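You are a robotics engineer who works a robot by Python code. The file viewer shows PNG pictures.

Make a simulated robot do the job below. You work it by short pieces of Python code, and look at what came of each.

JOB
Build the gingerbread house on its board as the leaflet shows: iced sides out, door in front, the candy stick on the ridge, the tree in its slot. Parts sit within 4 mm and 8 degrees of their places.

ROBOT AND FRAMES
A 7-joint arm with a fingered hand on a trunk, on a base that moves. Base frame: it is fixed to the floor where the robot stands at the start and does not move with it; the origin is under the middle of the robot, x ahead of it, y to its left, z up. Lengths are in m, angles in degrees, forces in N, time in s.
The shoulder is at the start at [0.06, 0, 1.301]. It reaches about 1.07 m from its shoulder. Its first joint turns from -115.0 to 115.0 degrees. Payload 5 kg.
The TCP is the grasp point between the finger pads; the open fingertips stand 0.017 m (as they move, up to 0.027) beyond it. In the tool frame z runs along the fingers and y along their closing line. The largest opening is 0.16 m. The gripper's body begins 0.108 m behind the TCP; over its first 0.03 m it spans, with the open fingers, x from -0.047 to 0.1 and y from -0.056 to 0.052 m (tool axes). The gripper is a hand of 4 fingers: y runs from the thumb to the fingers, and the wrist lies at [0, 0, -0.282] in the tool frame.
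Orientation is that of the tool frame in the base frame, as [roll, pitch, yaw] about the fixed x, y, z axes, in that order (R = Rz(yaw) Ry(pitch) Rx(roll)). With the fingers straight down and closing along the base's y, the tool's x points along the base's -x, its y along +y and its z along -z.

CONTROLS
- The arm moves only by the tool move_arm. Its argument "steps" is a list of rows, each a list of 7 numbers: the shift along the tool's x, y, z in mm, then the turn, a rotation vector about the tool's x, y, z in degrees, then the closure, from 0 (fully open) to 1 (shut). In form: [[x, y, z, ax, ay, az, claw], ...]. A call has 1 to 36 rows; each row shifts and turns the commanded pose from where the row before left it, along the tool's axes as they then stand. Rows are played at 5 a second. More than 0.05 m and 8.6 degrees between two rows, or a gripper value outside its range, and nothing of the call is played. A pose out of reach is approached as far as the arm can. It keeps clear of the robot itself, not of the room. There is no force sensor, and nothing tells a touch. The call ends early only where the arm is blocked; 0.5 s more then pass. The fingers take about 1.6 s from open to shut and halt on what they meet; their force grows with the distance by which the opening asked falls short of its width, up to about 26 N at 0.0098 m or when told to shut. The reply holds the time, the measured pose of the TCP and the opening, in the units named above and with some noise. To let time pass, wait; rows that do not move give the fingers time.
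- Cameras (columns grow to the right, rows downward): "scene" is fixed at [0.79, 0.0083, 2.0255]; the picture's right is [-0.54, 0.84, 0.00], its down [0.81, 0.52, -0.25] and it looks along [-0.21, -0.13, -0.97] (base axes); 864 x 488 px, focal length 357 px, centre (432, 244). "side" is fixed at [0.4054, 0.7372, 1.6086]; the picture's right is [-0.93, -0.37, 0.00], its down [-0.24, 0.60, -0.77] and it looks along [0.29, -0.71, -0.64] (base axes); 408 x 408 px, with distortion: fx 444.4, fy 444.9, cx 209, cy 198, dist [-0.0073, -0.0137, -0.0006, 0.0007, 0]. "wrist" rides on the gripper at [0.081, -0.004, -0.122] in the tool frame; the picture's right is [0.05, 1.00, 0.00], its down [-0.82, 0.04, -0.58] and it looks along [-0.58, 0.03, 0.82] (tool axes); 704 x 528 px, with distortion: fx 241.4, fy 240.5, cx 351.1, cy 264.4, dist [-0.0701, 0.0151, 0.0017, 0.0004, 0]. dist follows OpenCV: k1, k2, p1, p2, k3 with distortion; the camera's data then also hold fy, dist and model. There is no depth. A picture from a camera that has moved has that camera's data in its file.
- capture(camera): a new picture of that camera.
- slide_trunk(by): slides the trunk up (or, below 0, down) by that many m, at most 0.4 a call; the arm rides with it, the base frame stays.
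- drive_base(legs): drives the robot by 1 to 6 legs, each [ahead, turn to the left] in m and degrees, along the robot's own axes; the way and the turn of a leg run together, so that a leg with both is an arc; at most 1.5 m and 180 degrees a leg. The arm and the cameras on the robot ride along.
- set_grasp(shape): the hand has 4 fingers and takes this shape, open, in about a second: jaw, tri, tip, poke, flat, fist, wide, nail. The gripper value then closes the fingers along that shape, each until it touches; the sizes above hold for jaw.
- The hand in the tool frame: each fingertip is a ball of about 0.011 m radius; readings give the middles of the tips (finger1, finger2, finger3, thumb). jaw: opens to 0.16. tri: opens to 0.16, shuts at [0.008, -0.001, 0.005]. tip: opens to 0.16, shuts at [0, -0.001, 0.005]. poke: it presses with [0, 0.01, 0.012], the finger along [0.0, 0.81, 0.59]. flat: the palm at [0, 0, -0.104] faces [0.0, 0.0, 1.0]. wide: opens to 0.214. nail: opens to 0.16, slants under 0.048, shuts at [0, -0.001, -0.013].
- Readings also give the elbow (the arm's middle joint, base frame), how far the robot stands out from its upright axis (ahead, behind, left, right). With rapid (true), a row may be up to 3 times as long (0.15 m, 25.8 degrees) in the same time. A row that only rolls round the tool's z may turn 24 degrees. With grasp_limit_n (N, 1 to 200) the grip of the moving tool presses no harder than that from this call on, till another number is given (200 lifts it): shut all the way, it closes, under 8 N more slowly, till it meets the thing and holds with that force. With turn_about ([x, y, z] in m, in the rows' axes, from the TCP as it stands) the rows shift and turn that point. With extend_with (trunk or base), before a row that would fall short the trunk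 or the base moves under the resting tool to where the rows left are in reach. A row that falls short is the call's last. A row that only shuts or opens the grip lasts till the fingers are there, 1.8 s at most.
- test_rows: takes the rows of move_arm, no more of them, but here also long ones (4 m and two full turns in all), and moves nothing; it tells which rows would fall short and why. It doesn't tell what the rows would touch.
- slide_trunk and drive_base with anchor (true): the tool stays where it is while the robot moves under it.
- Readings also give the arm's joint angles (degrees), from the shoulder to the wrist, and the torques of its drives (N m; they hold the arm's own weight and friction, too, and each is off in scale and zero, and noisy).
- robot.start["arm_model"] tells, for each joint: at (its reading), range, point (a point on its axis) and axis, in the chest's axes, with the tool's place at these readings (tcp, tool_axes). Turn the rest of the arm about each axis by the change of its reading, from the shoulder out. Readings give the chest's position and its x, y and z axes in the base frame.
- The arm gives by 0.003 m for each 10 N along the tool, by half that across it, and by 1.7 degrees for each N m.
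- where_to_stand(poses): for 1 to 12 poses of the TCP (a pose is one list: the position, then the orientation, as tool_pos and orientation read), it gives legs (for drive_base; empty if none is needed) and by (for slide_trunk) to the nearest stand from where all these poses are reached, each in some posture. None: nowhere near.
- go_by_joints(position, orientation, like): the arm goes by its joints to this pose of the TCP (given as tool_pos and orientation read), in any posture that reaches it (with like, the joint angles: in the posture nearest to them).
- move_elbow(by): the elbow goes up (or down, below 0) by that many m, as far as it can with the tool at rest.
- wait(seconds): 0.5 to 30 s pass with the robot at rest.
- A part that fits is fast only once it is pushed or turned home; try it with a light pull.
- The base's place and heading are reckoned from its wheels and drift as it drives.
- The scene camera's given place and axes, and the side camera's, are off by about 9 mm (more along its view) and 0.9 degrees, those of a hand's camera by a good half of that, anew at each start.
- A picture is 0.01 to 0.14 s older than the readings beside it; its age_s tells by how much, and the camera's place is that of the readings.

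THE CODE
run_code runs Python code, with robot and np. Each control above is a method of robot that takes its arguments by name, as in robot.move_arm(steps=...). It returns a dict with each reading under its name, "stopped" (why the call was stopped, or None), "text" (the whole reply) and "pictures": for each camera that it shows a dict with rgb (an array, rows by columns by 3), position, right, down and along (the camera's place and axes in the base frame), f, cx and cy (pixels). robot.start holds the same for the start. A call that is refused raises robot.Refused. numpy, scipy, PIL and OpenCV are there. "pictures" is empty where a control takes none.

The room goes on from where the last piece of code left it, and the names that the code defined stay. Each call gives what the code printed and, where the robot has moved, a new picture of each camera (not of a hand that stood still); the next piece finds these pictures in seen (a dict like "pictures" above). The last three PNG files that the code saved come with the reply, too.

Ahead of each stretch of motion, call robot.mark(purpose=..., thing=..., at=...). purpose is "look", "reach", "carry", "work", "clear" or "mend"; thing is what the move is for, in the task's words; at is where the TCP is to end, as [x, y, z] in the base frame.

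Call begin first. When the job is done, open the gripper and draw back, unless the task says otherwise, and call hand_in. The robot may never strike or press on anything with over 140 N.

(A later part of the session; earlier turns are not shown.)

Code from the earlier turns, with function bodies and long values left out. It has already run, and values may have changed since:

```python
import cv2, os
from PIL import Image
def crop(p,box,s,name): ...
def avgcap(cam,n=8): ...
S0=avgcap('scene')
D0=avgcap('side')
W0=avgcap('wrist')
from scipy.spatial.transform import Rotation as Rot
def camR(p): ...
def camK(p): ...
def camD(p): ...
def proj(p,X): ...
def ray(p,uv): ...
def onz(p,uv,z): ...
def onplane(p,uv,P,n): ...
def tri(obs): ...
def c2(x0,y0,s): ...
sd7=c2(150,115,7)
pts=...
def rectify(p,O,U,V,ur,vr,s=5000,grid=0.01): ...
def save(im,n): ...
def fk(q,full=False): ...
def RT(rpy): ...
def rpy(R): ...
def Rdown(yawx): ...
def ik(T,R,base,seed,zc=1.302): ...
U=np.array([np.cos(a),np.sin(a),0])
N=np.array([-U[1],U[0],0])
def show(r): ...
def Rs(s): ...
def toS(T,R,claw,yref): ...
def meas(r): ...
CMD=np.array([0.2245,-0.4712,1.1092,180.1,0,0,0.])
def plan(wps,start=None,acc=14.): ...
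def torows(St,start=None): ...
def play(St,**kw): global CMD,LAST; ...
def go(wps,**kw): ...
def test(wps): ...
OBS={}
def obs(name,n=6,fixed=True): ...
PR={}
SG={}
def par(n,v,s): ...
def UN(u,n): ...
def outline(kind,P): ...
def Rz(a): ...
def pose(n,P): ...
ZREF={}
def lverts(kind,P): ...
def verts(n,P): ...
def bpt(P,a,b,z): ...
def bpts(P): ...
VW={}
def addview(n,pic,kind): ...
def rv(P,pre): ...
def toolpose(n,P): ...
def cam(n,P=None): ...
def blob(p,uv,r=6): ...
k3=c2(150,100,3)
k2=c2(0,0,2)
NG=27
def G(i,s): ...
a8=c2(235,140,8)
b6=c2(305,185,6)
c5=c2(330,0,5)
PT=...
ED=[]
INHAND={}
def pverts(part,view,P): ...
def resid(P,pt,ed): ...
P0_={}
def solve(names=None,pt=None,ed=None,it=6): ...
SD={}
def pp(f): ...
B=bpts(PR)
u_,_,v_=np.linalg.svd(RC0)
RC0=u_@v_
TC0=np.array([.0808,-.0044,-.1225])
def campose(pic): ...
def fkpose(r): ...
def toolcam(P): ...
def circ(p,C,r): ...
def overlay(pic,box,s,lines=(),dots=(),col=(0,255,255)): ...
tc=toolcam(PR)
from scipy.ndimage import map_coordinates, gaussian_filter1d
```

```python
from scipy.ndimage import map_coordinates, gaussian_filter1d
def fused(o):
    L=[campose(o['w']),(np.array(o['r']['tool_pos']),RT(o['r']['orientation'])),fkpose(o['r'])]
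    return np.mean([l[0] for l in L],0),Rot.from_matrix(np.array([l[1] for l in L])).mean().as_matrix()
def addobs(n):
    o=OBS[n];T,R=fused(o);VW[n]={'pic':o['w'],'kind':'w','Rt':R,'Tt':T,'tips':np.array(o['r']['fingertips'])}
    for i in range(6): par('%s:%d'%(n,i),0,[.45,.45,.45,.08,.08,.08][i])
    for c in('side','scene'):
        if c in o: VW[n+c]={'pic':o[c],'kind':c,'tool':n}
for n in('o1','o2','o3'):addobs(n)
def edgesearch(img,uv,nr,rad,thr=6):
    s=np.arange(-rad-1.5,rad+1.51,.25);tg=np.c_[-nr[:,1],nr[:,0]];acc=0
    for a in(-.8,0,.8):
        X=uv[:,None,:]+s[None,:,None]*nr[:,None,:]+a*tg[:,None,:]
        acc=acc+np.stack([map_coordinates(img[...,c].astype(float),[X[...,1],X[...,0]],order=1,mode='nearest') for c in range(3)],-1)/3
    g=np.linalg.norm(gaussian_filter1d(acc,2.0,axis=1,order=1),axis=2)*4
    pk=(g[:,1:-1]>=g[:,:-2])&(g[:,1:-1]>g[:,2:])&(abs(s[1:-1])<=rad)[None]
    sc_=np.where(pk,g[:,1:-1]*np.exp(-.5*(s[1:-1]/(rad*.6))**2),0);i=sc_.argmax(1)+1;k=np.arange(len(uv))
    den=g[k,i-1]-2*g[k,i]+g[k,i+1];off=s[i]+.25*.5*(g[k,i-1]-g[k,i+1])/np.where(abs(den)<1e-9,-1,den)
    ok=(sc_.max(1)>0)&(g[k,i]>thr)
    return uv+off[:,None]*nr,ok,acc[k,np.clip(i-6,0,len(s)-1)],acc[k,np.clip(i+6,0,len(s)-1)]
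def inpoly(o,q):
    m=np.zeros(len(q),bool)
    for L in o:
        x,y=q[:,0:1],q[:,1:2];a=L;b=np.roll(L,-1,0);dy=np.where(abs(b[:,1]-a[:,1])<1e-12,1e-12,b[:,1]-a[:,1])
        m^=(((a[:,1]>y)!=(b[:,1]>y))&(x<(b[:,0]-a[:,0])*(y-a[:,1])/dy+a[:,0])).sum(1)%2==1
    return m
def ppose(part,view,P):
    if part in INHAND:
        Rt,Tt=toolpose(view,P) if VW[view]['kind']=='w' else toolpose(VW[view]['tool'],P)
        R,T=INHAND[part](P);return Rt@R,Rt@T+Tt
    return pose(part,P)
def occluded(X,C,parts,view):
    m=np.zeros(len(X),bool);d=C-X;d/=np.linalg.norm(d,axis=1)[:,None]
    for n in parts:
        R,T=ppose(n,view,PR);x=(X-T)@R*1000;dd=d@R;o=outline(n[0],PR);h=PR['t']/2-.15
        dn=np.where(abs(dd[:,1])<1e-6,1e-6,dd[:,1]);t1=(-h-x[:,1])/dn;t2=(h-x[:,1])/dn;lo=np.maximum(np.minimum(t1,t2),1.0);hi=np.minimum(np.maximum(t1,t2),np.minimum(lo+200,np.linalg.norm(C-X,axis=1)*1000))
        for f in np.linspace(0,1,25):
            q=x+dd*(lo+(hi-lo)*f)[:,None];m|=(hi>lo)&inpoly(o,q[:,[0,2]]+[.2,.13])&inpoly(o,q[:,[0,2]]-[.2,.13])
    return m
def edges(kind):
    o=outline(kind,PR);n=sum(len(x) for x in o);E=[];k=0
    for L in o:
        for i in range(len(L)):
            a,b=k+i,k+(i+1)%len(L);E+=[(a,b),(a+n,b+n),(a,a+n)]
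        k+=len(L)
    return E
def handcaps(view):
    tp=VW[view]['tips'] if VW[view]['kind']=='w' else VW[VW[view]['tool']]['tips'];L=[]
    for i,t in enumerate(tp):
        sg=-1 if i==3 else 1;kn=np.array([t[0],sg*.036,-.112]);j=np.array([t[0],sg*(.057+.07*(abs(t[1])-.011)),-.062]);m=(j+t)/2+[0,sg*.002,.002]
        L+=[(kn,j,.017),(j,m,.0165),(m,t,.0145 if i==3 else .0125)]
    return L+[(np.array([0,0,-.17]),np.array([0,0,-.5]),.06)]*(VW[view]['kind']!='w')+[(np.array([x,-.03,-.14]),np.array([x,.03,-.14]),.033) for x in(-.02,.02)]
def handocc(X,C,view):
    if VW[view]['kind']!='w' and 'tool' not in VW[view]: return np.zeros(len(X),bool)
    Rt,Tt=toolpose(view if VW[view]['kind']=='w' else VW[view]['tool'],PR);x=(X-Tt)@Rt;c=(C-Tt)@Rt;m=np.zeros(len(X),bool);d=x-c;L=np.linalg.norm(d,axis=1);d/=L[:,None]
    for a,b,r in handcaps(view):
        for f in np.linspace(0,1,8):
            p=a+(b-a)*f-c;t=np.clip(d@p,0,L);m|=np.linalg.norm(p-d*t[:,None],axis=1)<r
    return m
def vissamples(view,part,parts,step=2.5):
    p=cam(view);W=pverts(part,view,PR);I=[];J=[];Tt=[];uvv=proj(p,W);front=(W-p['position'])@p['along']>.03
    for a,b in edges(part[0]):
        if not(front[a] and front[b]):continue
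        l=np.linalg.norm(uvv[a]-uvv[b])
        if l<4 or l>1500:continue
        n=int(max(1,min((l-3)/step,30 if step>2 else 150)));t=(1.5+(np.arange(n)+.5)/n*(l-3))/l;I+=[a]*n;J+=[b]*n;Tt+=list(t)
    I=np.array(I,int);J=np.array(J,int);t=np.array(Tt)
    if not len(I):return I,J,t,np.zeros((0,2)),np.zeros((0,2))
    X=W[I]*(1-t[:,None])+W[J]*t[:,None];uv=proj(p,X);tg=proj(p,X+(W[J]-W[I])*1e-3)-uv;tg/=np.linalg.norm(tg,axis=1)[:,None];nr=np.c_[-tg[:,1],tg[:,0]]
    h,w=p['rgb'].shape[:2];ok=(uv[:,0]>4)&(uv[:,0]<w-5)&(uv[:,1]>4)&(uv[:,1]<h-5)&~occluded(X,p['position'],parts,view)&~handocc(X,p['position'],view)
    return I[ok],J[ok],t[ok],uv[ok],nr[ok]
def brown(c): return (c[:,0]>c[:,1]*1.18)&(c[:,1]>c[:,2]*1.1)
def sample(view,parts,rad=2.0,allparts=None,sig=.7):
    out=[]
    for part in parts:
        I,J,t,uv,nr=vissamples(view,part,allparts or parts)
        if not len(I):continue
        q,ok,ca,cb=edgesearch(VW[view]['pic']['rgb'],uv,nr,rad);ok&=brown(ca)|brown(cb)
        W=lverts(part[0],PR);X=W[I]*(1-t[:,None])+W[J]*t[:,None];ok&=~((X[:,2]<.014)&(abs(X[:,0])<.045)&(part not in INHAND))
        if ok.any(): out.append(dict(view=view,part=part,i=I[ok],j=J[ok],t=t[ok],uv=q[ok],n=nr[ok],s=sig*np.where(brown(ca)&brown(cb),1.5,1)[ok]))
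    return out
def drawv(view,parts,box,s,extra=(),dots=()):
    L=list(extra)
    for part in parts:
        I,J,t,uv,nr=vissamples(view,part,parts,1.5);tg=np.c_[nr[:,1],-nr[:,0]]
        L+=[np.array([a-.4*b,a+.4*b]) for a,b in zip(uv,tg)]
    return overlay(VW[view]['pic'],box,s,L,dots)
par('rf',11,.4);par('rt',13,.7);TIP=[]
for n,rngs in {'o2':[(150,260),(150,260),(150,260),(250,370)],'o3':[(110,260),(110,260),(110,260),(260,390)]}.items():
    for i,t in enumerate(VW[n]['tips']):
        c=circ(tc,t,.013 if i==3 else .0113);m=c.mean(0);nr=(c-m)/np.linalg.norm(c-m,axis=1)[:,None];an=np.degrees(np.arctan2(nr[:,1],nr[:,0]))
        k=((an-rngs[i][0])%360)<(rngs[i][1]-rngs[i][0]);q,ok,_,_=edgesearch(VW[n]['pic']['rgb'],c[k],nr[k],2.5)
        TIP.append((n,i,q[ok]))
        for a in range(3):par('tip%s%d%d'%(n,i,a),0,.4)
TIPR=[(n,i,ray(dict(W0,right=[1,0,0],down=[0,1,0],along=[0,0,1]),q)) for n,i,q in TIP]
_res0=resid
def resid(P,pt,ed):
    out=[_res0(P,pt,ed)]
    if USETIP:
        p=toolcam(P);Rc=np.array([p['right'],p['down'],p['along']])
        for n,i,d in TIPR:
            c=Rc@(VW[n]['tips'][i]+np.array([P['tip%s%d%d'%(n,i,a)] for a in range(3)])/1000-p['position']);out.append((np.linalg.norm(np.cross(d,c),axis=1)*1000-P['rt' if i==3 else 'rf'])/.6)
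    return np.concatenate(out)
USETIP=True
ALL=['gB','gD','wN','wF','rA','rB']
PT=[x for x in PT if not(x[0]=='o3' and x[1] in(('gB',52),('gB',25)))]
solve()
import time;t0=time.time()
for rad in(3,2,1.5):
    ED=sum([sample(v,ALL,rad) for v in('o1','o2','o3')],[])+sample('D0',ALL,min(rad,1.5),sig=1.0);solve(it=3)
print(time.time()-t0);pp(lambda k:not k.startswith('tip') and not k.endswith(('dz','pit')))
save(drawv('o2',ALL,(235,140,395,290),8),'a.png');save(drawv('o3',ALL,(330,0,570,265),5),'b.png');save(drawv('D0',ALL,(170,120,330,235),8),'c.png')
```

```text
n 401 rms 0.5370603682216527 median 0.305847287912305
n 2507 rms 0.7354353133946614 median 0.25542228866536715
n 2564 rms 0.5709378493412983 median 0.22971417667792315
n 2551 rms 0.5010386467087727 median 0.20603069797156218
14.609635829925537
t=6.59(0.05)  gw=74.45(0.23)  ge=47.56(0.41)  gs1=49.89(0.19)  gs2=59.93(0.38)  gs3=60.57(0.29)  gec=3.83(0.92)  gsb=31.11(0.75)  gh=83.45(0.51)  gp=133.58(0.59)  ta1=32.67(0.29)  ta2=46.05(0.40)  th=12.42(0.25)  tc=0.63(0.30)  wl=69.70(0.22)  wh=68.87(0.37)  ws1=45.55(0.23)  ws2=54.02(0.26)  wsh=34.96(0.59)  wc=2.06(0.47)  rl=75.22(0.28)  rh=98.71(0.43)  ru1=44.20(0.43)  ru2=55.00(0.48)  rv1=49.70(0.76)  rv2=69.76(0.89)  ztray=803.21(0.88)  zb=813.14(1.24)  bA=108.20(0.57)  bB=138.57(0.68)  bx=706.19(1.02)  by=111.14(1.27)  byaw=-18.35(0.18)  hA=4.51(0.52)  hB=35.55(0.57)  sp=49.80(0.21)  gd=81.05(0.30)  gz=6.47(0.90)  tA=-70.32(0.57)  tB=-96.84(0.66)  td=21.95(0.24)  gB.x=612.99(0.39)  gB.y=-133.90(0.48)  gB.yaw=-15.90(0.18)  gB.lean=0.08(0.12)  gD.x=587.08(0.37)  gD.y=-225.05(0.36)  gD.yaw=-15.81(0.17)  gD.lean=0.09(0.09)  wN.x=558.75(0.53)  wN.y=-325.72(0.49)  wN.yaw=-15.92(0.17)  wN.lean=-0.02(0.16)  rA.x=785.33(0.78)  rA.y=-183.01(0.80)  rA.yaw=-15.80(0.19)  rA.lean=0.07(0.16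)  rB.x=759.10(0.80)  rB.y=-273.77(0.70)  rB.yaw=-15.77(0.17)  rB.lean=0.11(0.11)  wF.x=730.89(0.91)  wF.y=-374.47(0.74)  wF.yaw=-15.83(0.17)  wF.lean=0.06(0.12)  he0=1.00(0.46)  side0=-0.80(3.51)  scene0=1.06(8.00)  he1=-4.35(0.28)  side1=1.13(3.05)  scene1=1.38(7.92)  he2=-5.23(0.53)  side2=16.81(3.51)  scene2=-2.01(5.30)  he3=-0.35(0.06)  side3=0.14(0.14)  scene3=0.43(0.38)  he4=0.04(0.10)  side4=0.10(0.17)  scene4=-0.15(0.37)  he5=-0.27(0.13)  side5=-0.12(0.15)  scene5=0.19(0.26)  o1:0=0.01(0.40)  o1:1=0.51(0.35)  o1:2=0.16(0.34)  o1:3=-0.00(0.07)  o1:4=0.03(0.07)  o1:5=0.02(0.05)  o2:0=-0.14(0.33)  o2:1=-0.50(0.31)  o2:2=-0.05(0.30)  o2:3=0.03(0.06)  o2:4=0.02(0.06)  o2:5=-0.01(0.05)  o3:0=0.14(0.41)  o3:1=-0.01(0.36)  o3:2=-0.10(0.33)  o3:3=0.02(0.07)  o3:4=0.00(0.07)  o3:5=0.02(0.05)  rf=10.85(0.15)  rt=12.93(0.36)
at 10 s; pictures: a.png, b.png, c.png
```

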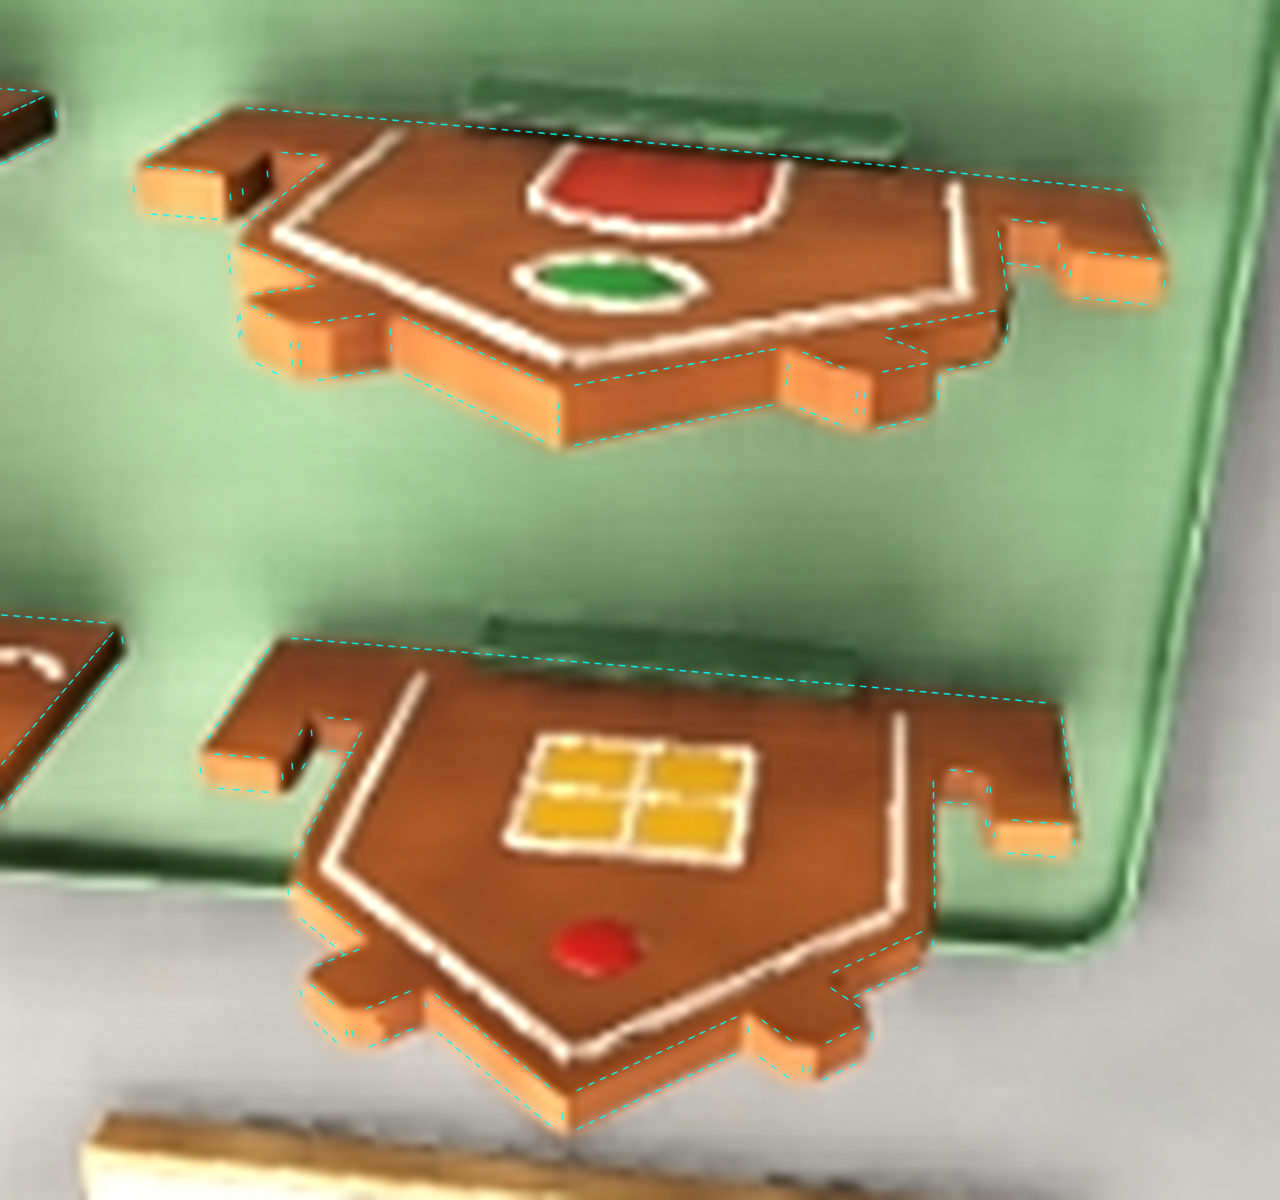

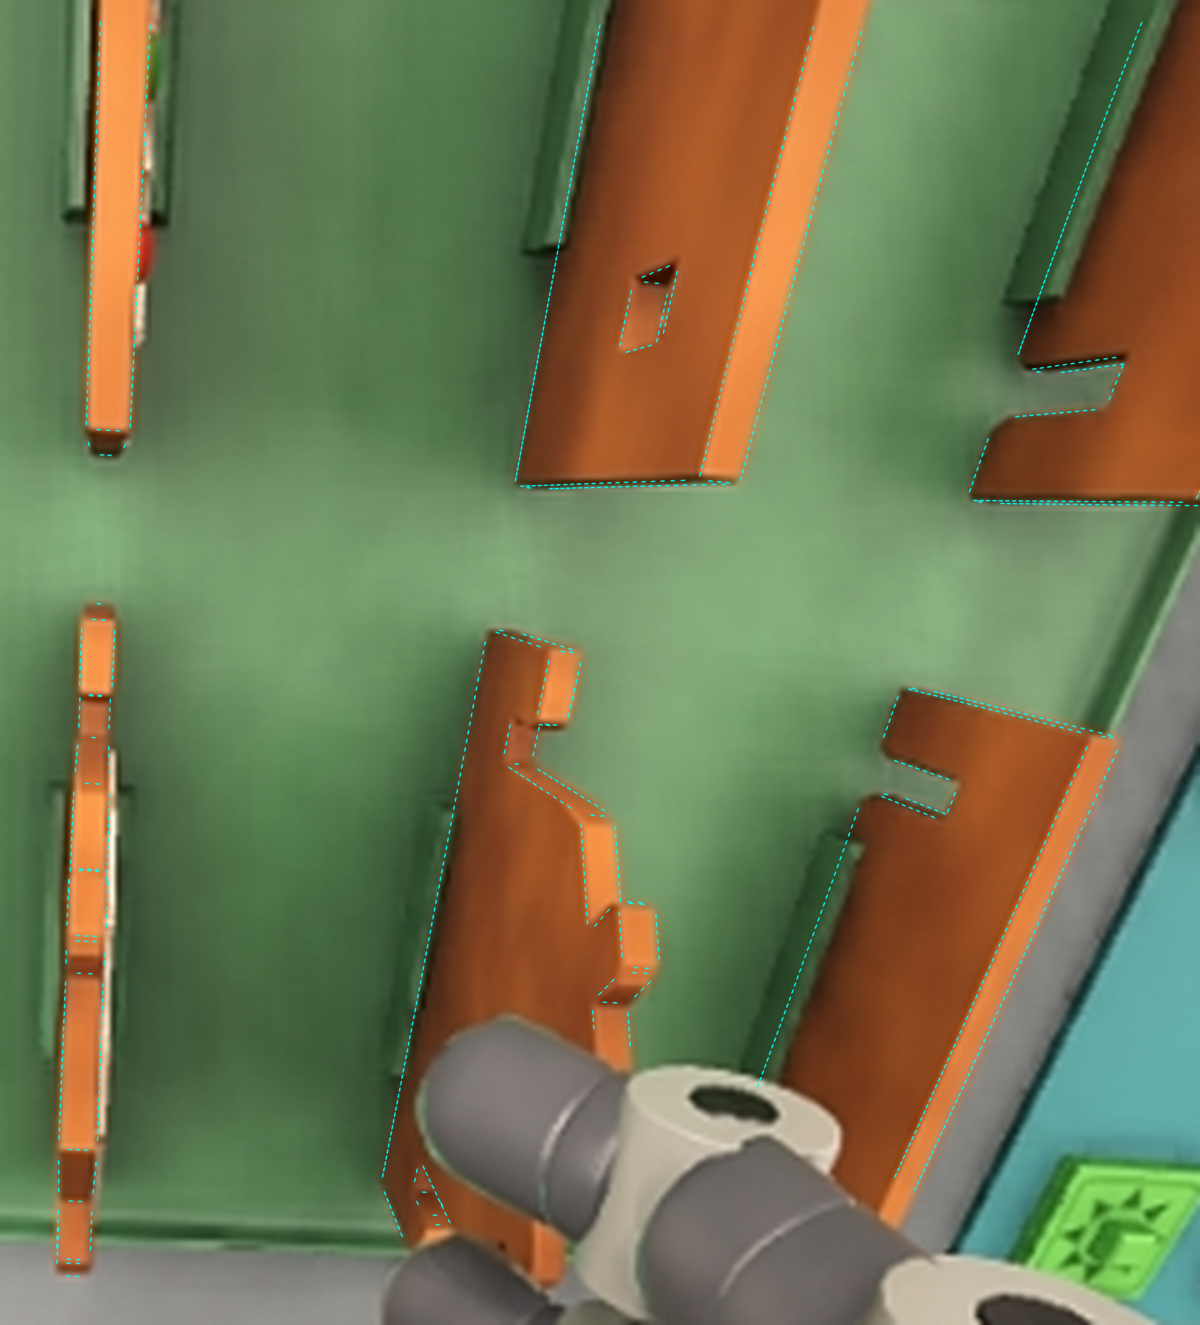

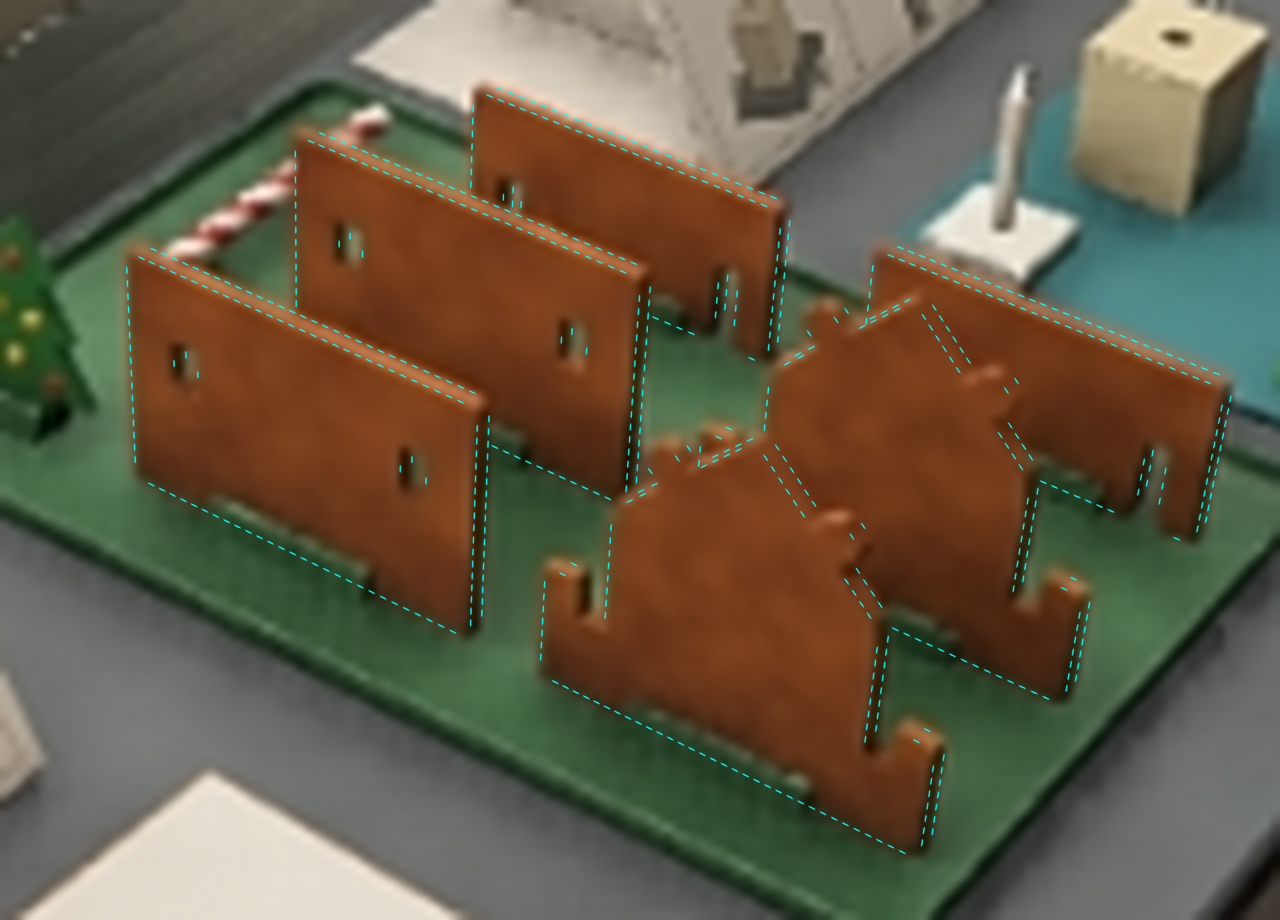

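```python
def sync(n):
    global CMD
    R,T=toolpose(n,PR);CMD=toS(T,R,CMD[6],CMD[3]);print('sync',CMD)
def cl(w): return 1-w/160.
def hold(claw,n=1,**kw):
    s=CMD.copy();s[6]=claw;return play(np.array([s]*n),**kw)
sync('o3')
g=np.array([PR['gB.x']/1000,PR['gB.y']/1000,PR['ztray']/1000+.086,360+PR['gB.yaw'],0,0,cl(30)])
robot.mark(purpose='reach',thing='back gable',at=list(g[:3]))
a=g.copy();a[2]+=.06;a[6]=cl(48)
St=plan([(a,30,25),(g,22,0)]);c=g.copy();c[6]=1
play(np.vstack([St,c]),grasp_limit_n=15)
o=obs('o4');addobs('o4');crop(o['w'],(230,60,480,440),3,'a.png');crop(o['side'],(200,100,340,245),7,'b.png')
```

```text
sync [  0.6174  -0.1395   0.9979 344.1877  -0.1707  -0.1915   0.55  ]
stopped None t 13.9 pos [0.6138, -0.1325, 0.8893] ori [-179.9, -0.1, -15.9] w 0.0025
 q [6.5, 46.9, -12.1, 119.4, 27.8, 19.4, 54.7] tq [-0.86, -27.06, -2.94, -4.07, 0.05, -0.06, 0.18] chest [0.1296, -0.0016, 1.3005] base [0.1307, 0.0002, 0.2]
 tips [[0.031, 0.0095, 0.007], [-0.0003, 0.011, 0.0061], [-0.0303, 0.0101, 0.0075], [-0.0007, -0.0166, 0.0042]]
 rows 7 cmd [  0.613   -0.1339   0.8892 344.097    0.       0.       1.    ] 
 meas-cmd mm/deg [0.81 1.4  0.09 0.   0.1  0.1 ]
at 14 s; pictures: scene, wrist, side, a.png, b.png
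```

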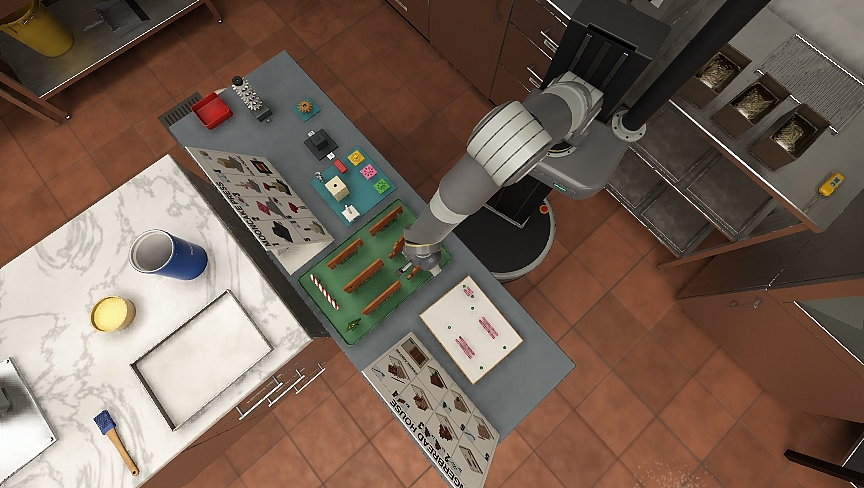

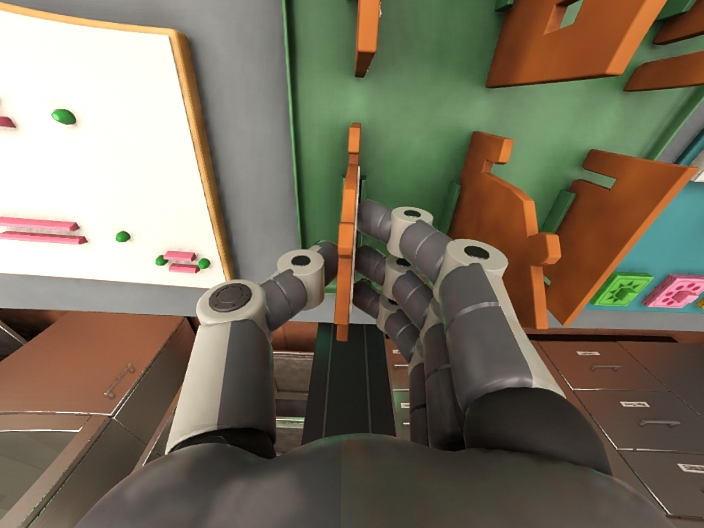

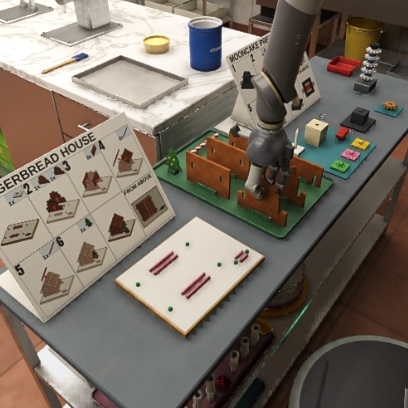

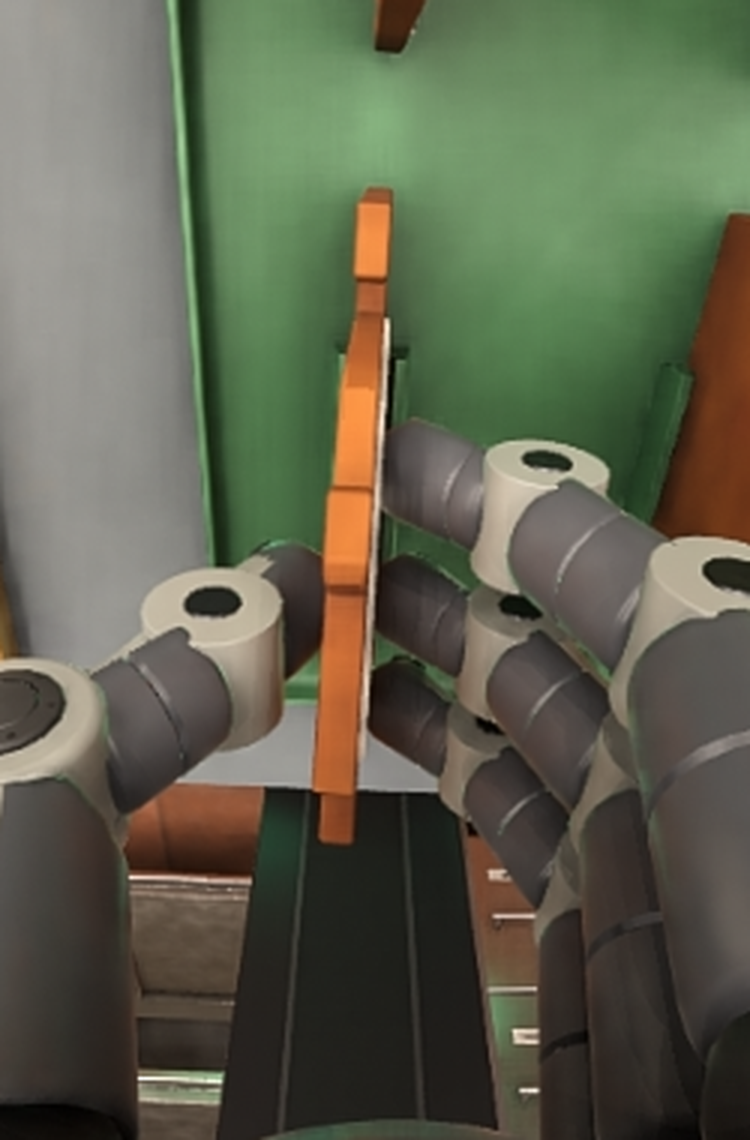

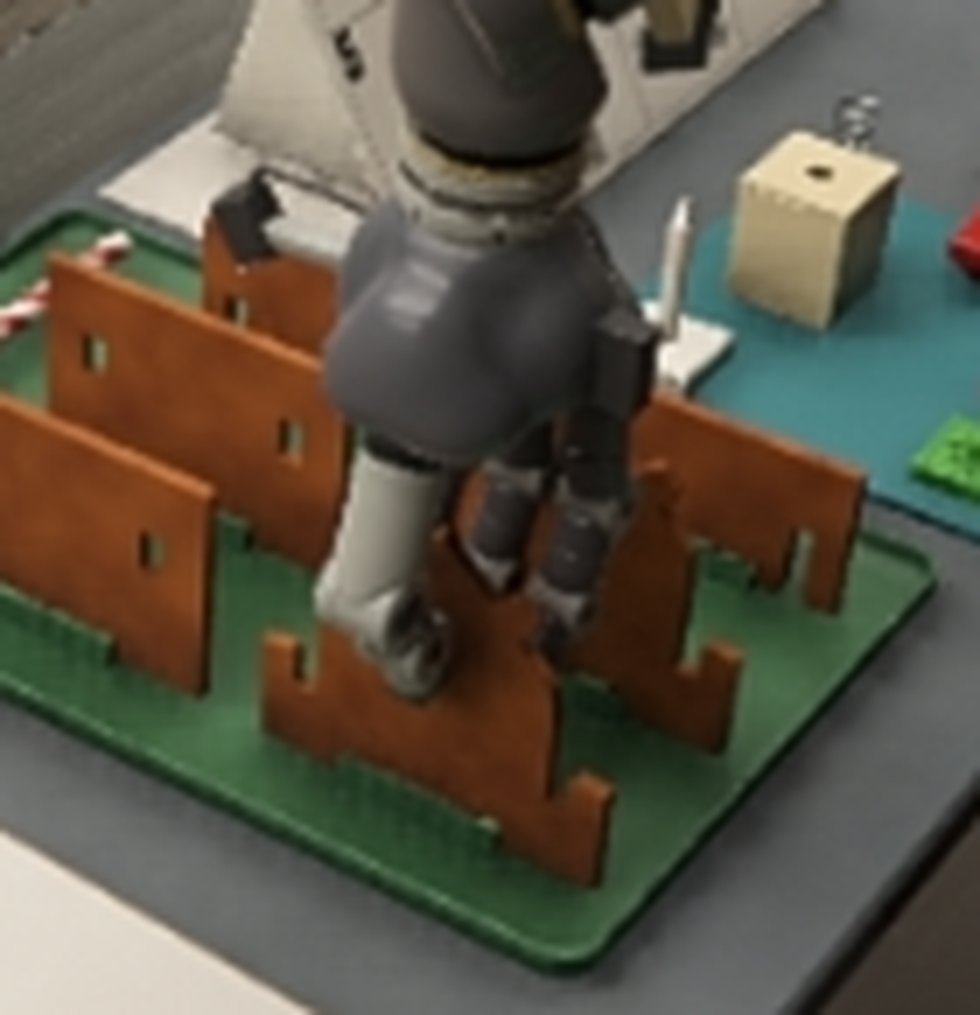

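```python
def H(a,b,z): return bpt(PR,PR['hA']+a,PR['hB']+b,z)
tgt=np.r_[H(PR['sp']+2,0,86),PR['byaw']+450,0,0,1]
robot.mark(purpose='carry',thing='back gable',at=list(tgt[:3]))
up=CMD.copy();up[2]+=.06
m=up.copy();m[:3]+=N*.06;m[2]+=.012;m[3]+=10
ov=tgt.copy();ov[2]+=.062
h=tgt.copy();h[2]+=.024
wp=[(up,22,28),(m,40,30),(ov,42,28),(h,18,0)]
print(tgt);test(wp)
go(wp);o=obs('o5');addobs('o5');crop(o['w'],(200,20,500,400),3,'a.png');crop(o['side'],(100,170,280,345),6,'b.png')
```

```text
[  0.7708   0.1272   0.8991 431.6488   0.       0.       1.    ]
17 rows
every row is in reach
fingertips at the last pose, as now bent (base frame): [[0.791, 0.153, 0.917], [0.783, 0.124, 0.918], [0.772, 0.096, 0.917], [0.757, 0.133, 0.92]]
stopped None t 17.7 pos [0.7711, 0.1277, 0.9224] ori [179.8, -0.3, 71.0] w 0.0033
 q [-13.7, 53.2, -2.0, 91.2, -7.6, 41.1, 18.5] tq [-0.53, -34.13, -0.72, -7.54, 0.07, -0.12, 0.19] chest [0.1297, -0.0014, 1.3005] base [0.1307, 0.0002, 0.2]
 tips [[0.0302, 0.0094, 0.0069], [0.0001, 0.0093, 0.0059], [-0.0302, 0.0095, 0.0061], [-0.0001, -0.0153, 0.0044]]
 rows 17 cmd [  0.7708   0.1272   0.9231 431.6488   0.       0.       1.    ] 
 meas-cmd mm/deg [ 0.28  0.55 -0.74 -0.65 -0.2   0.3 ]
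at 18 s; pictures: scene, wrist, side, a.png, b.png
```

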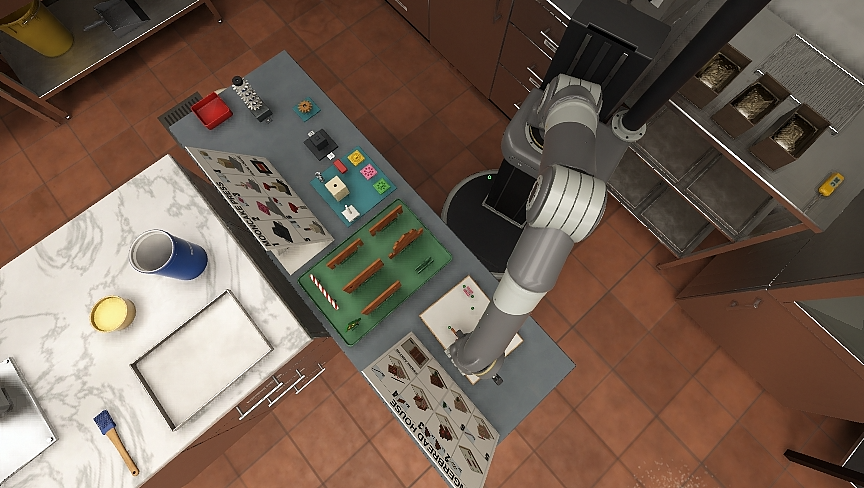

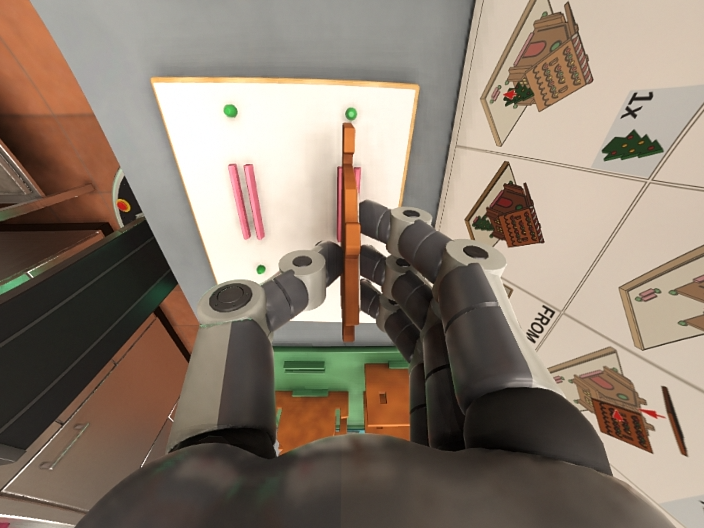

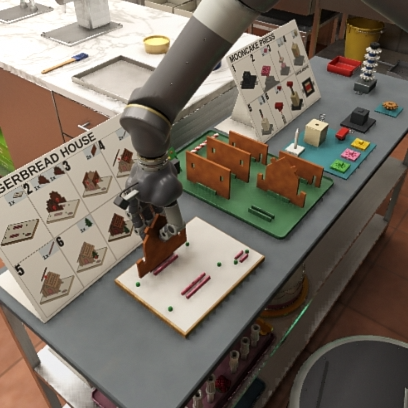

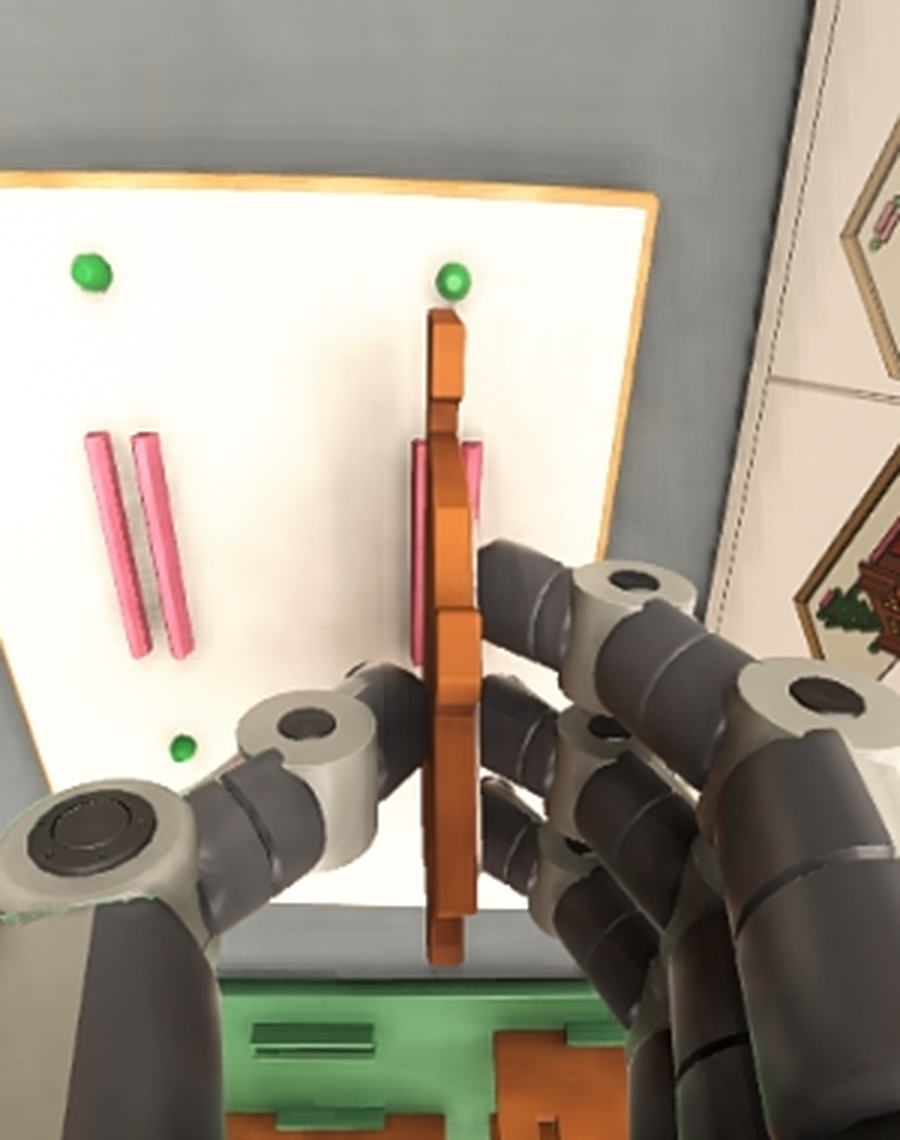

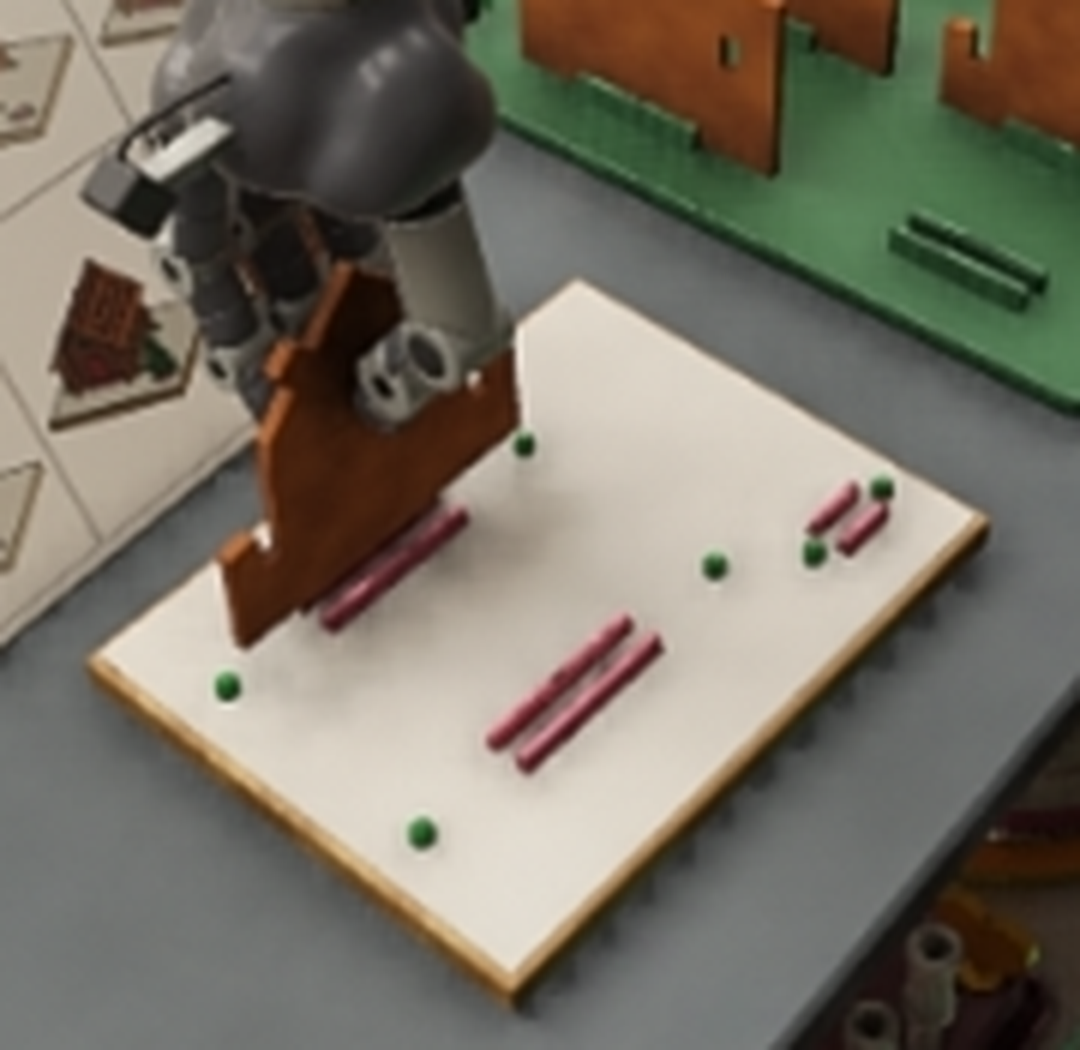

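```python
def inhand(name,Rb,v0,x0=0,y0=-2,z0=6,lean=0):
    # part point (0,0,v0) sits at tool (x,y,z); small turns about the part's axes
    for k,v,s in[('x',x0,1.5),('y',y0,2),('z',z0,1.5),('yaw',0,2),('lean',lean,5),('pit',0,1)]:par(name+'.'+k,v,s);P0_[name+'.'+k]=v
    def f(P):
        R=Rb@Rot.from_euler('ZXY',[P[name+'.yaw'],P[name+'.lean'],P[name+'.pit']],degrees=True).as_matrix()
        return R,np.array([P[name+'.x'],P[name+'.y'],P[name+'.z']])/1000-R@[0,0,v0/1000]
    INHAND[name]=f
def addgum(view,keys,parts=(),rad=None):
    B=bpts(PR);p=cam(view)
    for k in keys:
        uv=proj(p,B[k])[0];r=int(np.ceil(.0055*p['f']/((B[k]-p['position'])@p['along'])*1.25+3))
        b=blob(p,uv,r+2);b=blob(p,b,r);PT.append((view,k,b,.35));print(view,k,np.round(b-uv,1),end='; ')
    print()
def names_of(*pre): return [k for k in PR if k.startswith(pre)]
RB2=np.diag([1.,-1,-1]);RB1=np.diag([-1.,1,-1])
inhand('gh1',RB2,80,lean=3.5)
addgum('o4',['g_farR','g_nearR','t1','t2']);addgum('o5',['g_farL','g_nearL','g_nearR'])
ED+=sample('o4',['gD','wN','rA','rB','wF'],3,ALL)
solve(it=2)
USETIP=False
for rad in(4,2.5,1.5):
    e=sample('o5',['gh1'],rad)+sample('o5side',['gh1'],min(rad,2));solve(names_of('gh1.'),[],e,3);pp(lambda k:k.startswith('gh1'))
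USETIP=True
save(drawv('o5',['gh1'],(300,100,400,350),5),'a.png');save(drawv('o5side',['gh1'],(120,200,200,290),10),'b.png')
pp(lambda k:k in('t','gw','ztray','zb','bx','by','byaw','hA','hB','sp','gd','gz','tA','tB','td') or k.startswith(('he','o4','o5')))
crop(o['w'],(470,0,704,264),5,'c.png')
```

```text
o4 g_farR [1.3 0. ]; o4 g_nearR [ 0.1 -0.2]; o4 t1 [-0.7  0.3]; o4 t2 [ 0.1 -0.2]; 
o5 g_farL [0.8 0.5]; o5 g_nearL [1.7 0. ]; o5 g_nearR [ 0.1 -1. ]; 
n 3164 rms 0.6408654018889074 median 0.24267447335838294
n 323 rms 1.3320384091593405 median 0.49260373143070796
gh1.x=0.16(0.14)  gh1.y=-1.73(0.04)  gh1.z=4.95(0.25)  gh1.yaw=0.46(0.06)  gh1.lean=2.95(0.05)  gh1.pit=0.37(0.13)
n 325 rms 0.8873496642854511 median 0.4038513535979814
gh1.x=0.15(0.14)  gh1.y=-1.72(0.04)  gh1.z=4.79(0.24)  gh1.yaw=0.41(0.06)  gh1.lean=2.88(0.05)  gh1.pit=0.43(0.13)
n 321 rms 0.6670817430472687 median 0.3452519875535133
gh1.x=0.06(0.14)  gh1.y=-1.75(0.04)  gh1.z=4.91(0.24)  gh1.yaw=0.44(0.06)  gh1.lean=2.83(0.05)  gh1.pit=0.41(0.13)
t=6.54(0.04)  gw=74.66(0.14)  ztray=802.80(0.57)  zb=812.65(1.04)  bx=706.61(0.64)  by=111.13(0.70)  byaw=-18.49(0.11)  hA=4.36(0.51)  hB=35.55(0.56)  sp=49.84(0.13)  gd=80.95(0.16)  gz=6.33(0.90)  tA=-70.47(0.53)  tB=-96.76(0.60)  td=22.08(0.18)  he0=1.14(0.34)  he1=-4.26(0.25)  he2=-5.29(0.46)  he3=-0.39(0.05)  he4=0.07(0.07)  he5=-0.28(0.08)  o4:0=-0.06(0.27)  o4:1=-0.25(0.27)  o4:2=-0.07(0.28)  o4:3=0.03(0.05)  o4:4=-0.04(0.06)  o4:5=-0.02(0.04)  o5:0=-0.02(0.41)  o5:1=0.07(0.42)  o5:2=0.34(0.40)  o5:3=0.02(0.08)  o5:4=0.02(0.08)  o5:5=0.04(0.07)
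at 18 s; pictures: a.png, b.png, c.png
```

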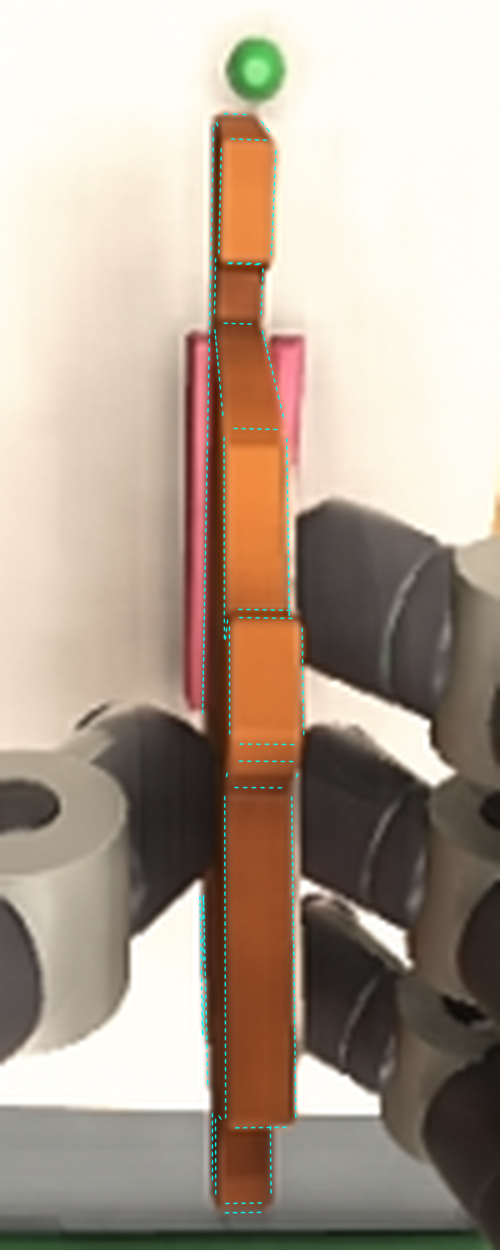

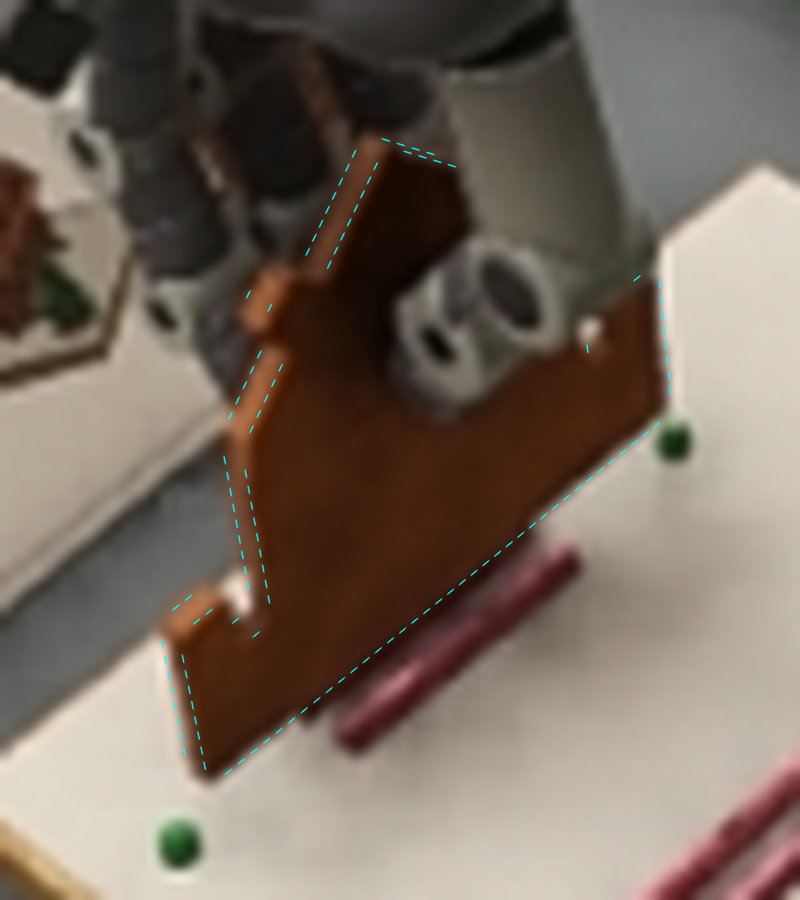

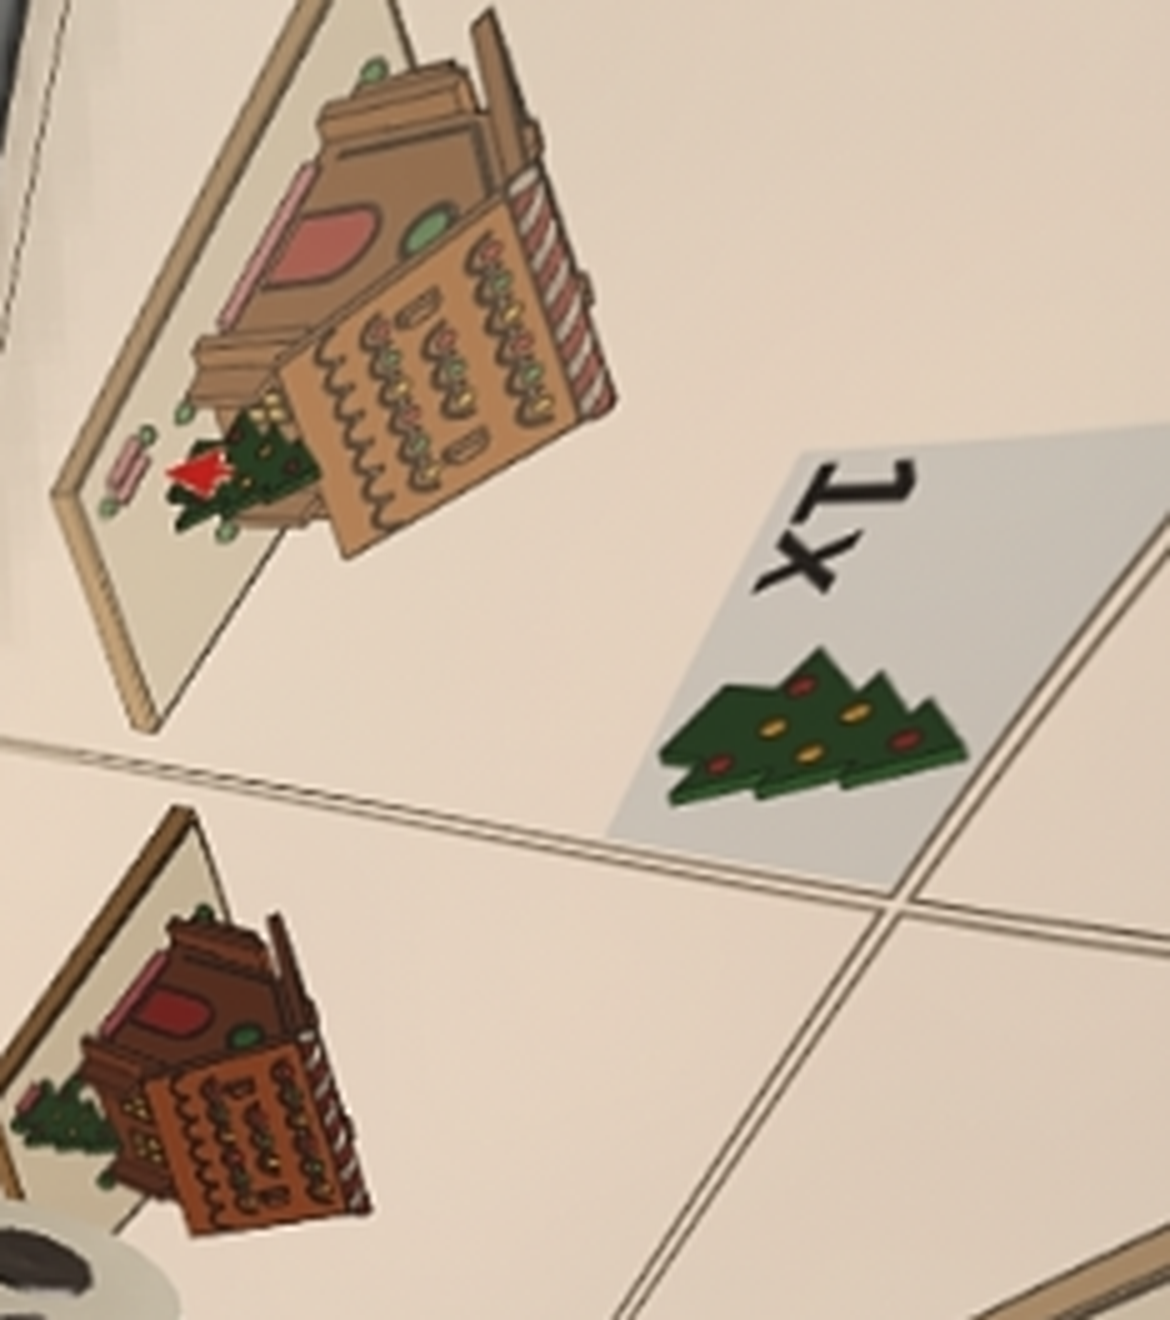

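```python
def AB(): R=Rz(PR['byaw']);return R[:,0],R[:,1]
A_,B_=AB()
ims=[rectify(cam(v),H(0,0,7),A_,B_,(-.075,.075),(-.045,.095),5000) for v in('o5','o3')]
save(np.hstack(ims),'a.png')
ims=[rectify(cam(v),H(0,0,7),A_,B_,(-.1,.06),(-.165,-.02),5000) for v in('o4','o3')]
save(np.hstack(ims),'b.png')
def tool_for(part,Rp,Tp,claw=1,yref=None):
    Ri,Ti=INHAND[part](PR);Rt=Rp@Ri.T;return toS(Tp-Rt@Ti,Rt,claw,CMD[3] if yref is None else yref)
tgt=tool_for('gh1',Rz(PR['byaw']+90),H(PR['sp'],0,0));print(tgt);print(toS(toolpose('o5',PR)[1],toolpose('o5',PR)[0],1,430))
```

```text
[  0.7707   0.1271   0.8976 431.0499  -2.8237   0.4299   1.    ]
[  0.7719   0.1276   0.9234 431.0604  -0.1765   0.2841   1.    ]
at 18 s; pictures: a.png, b.png
```

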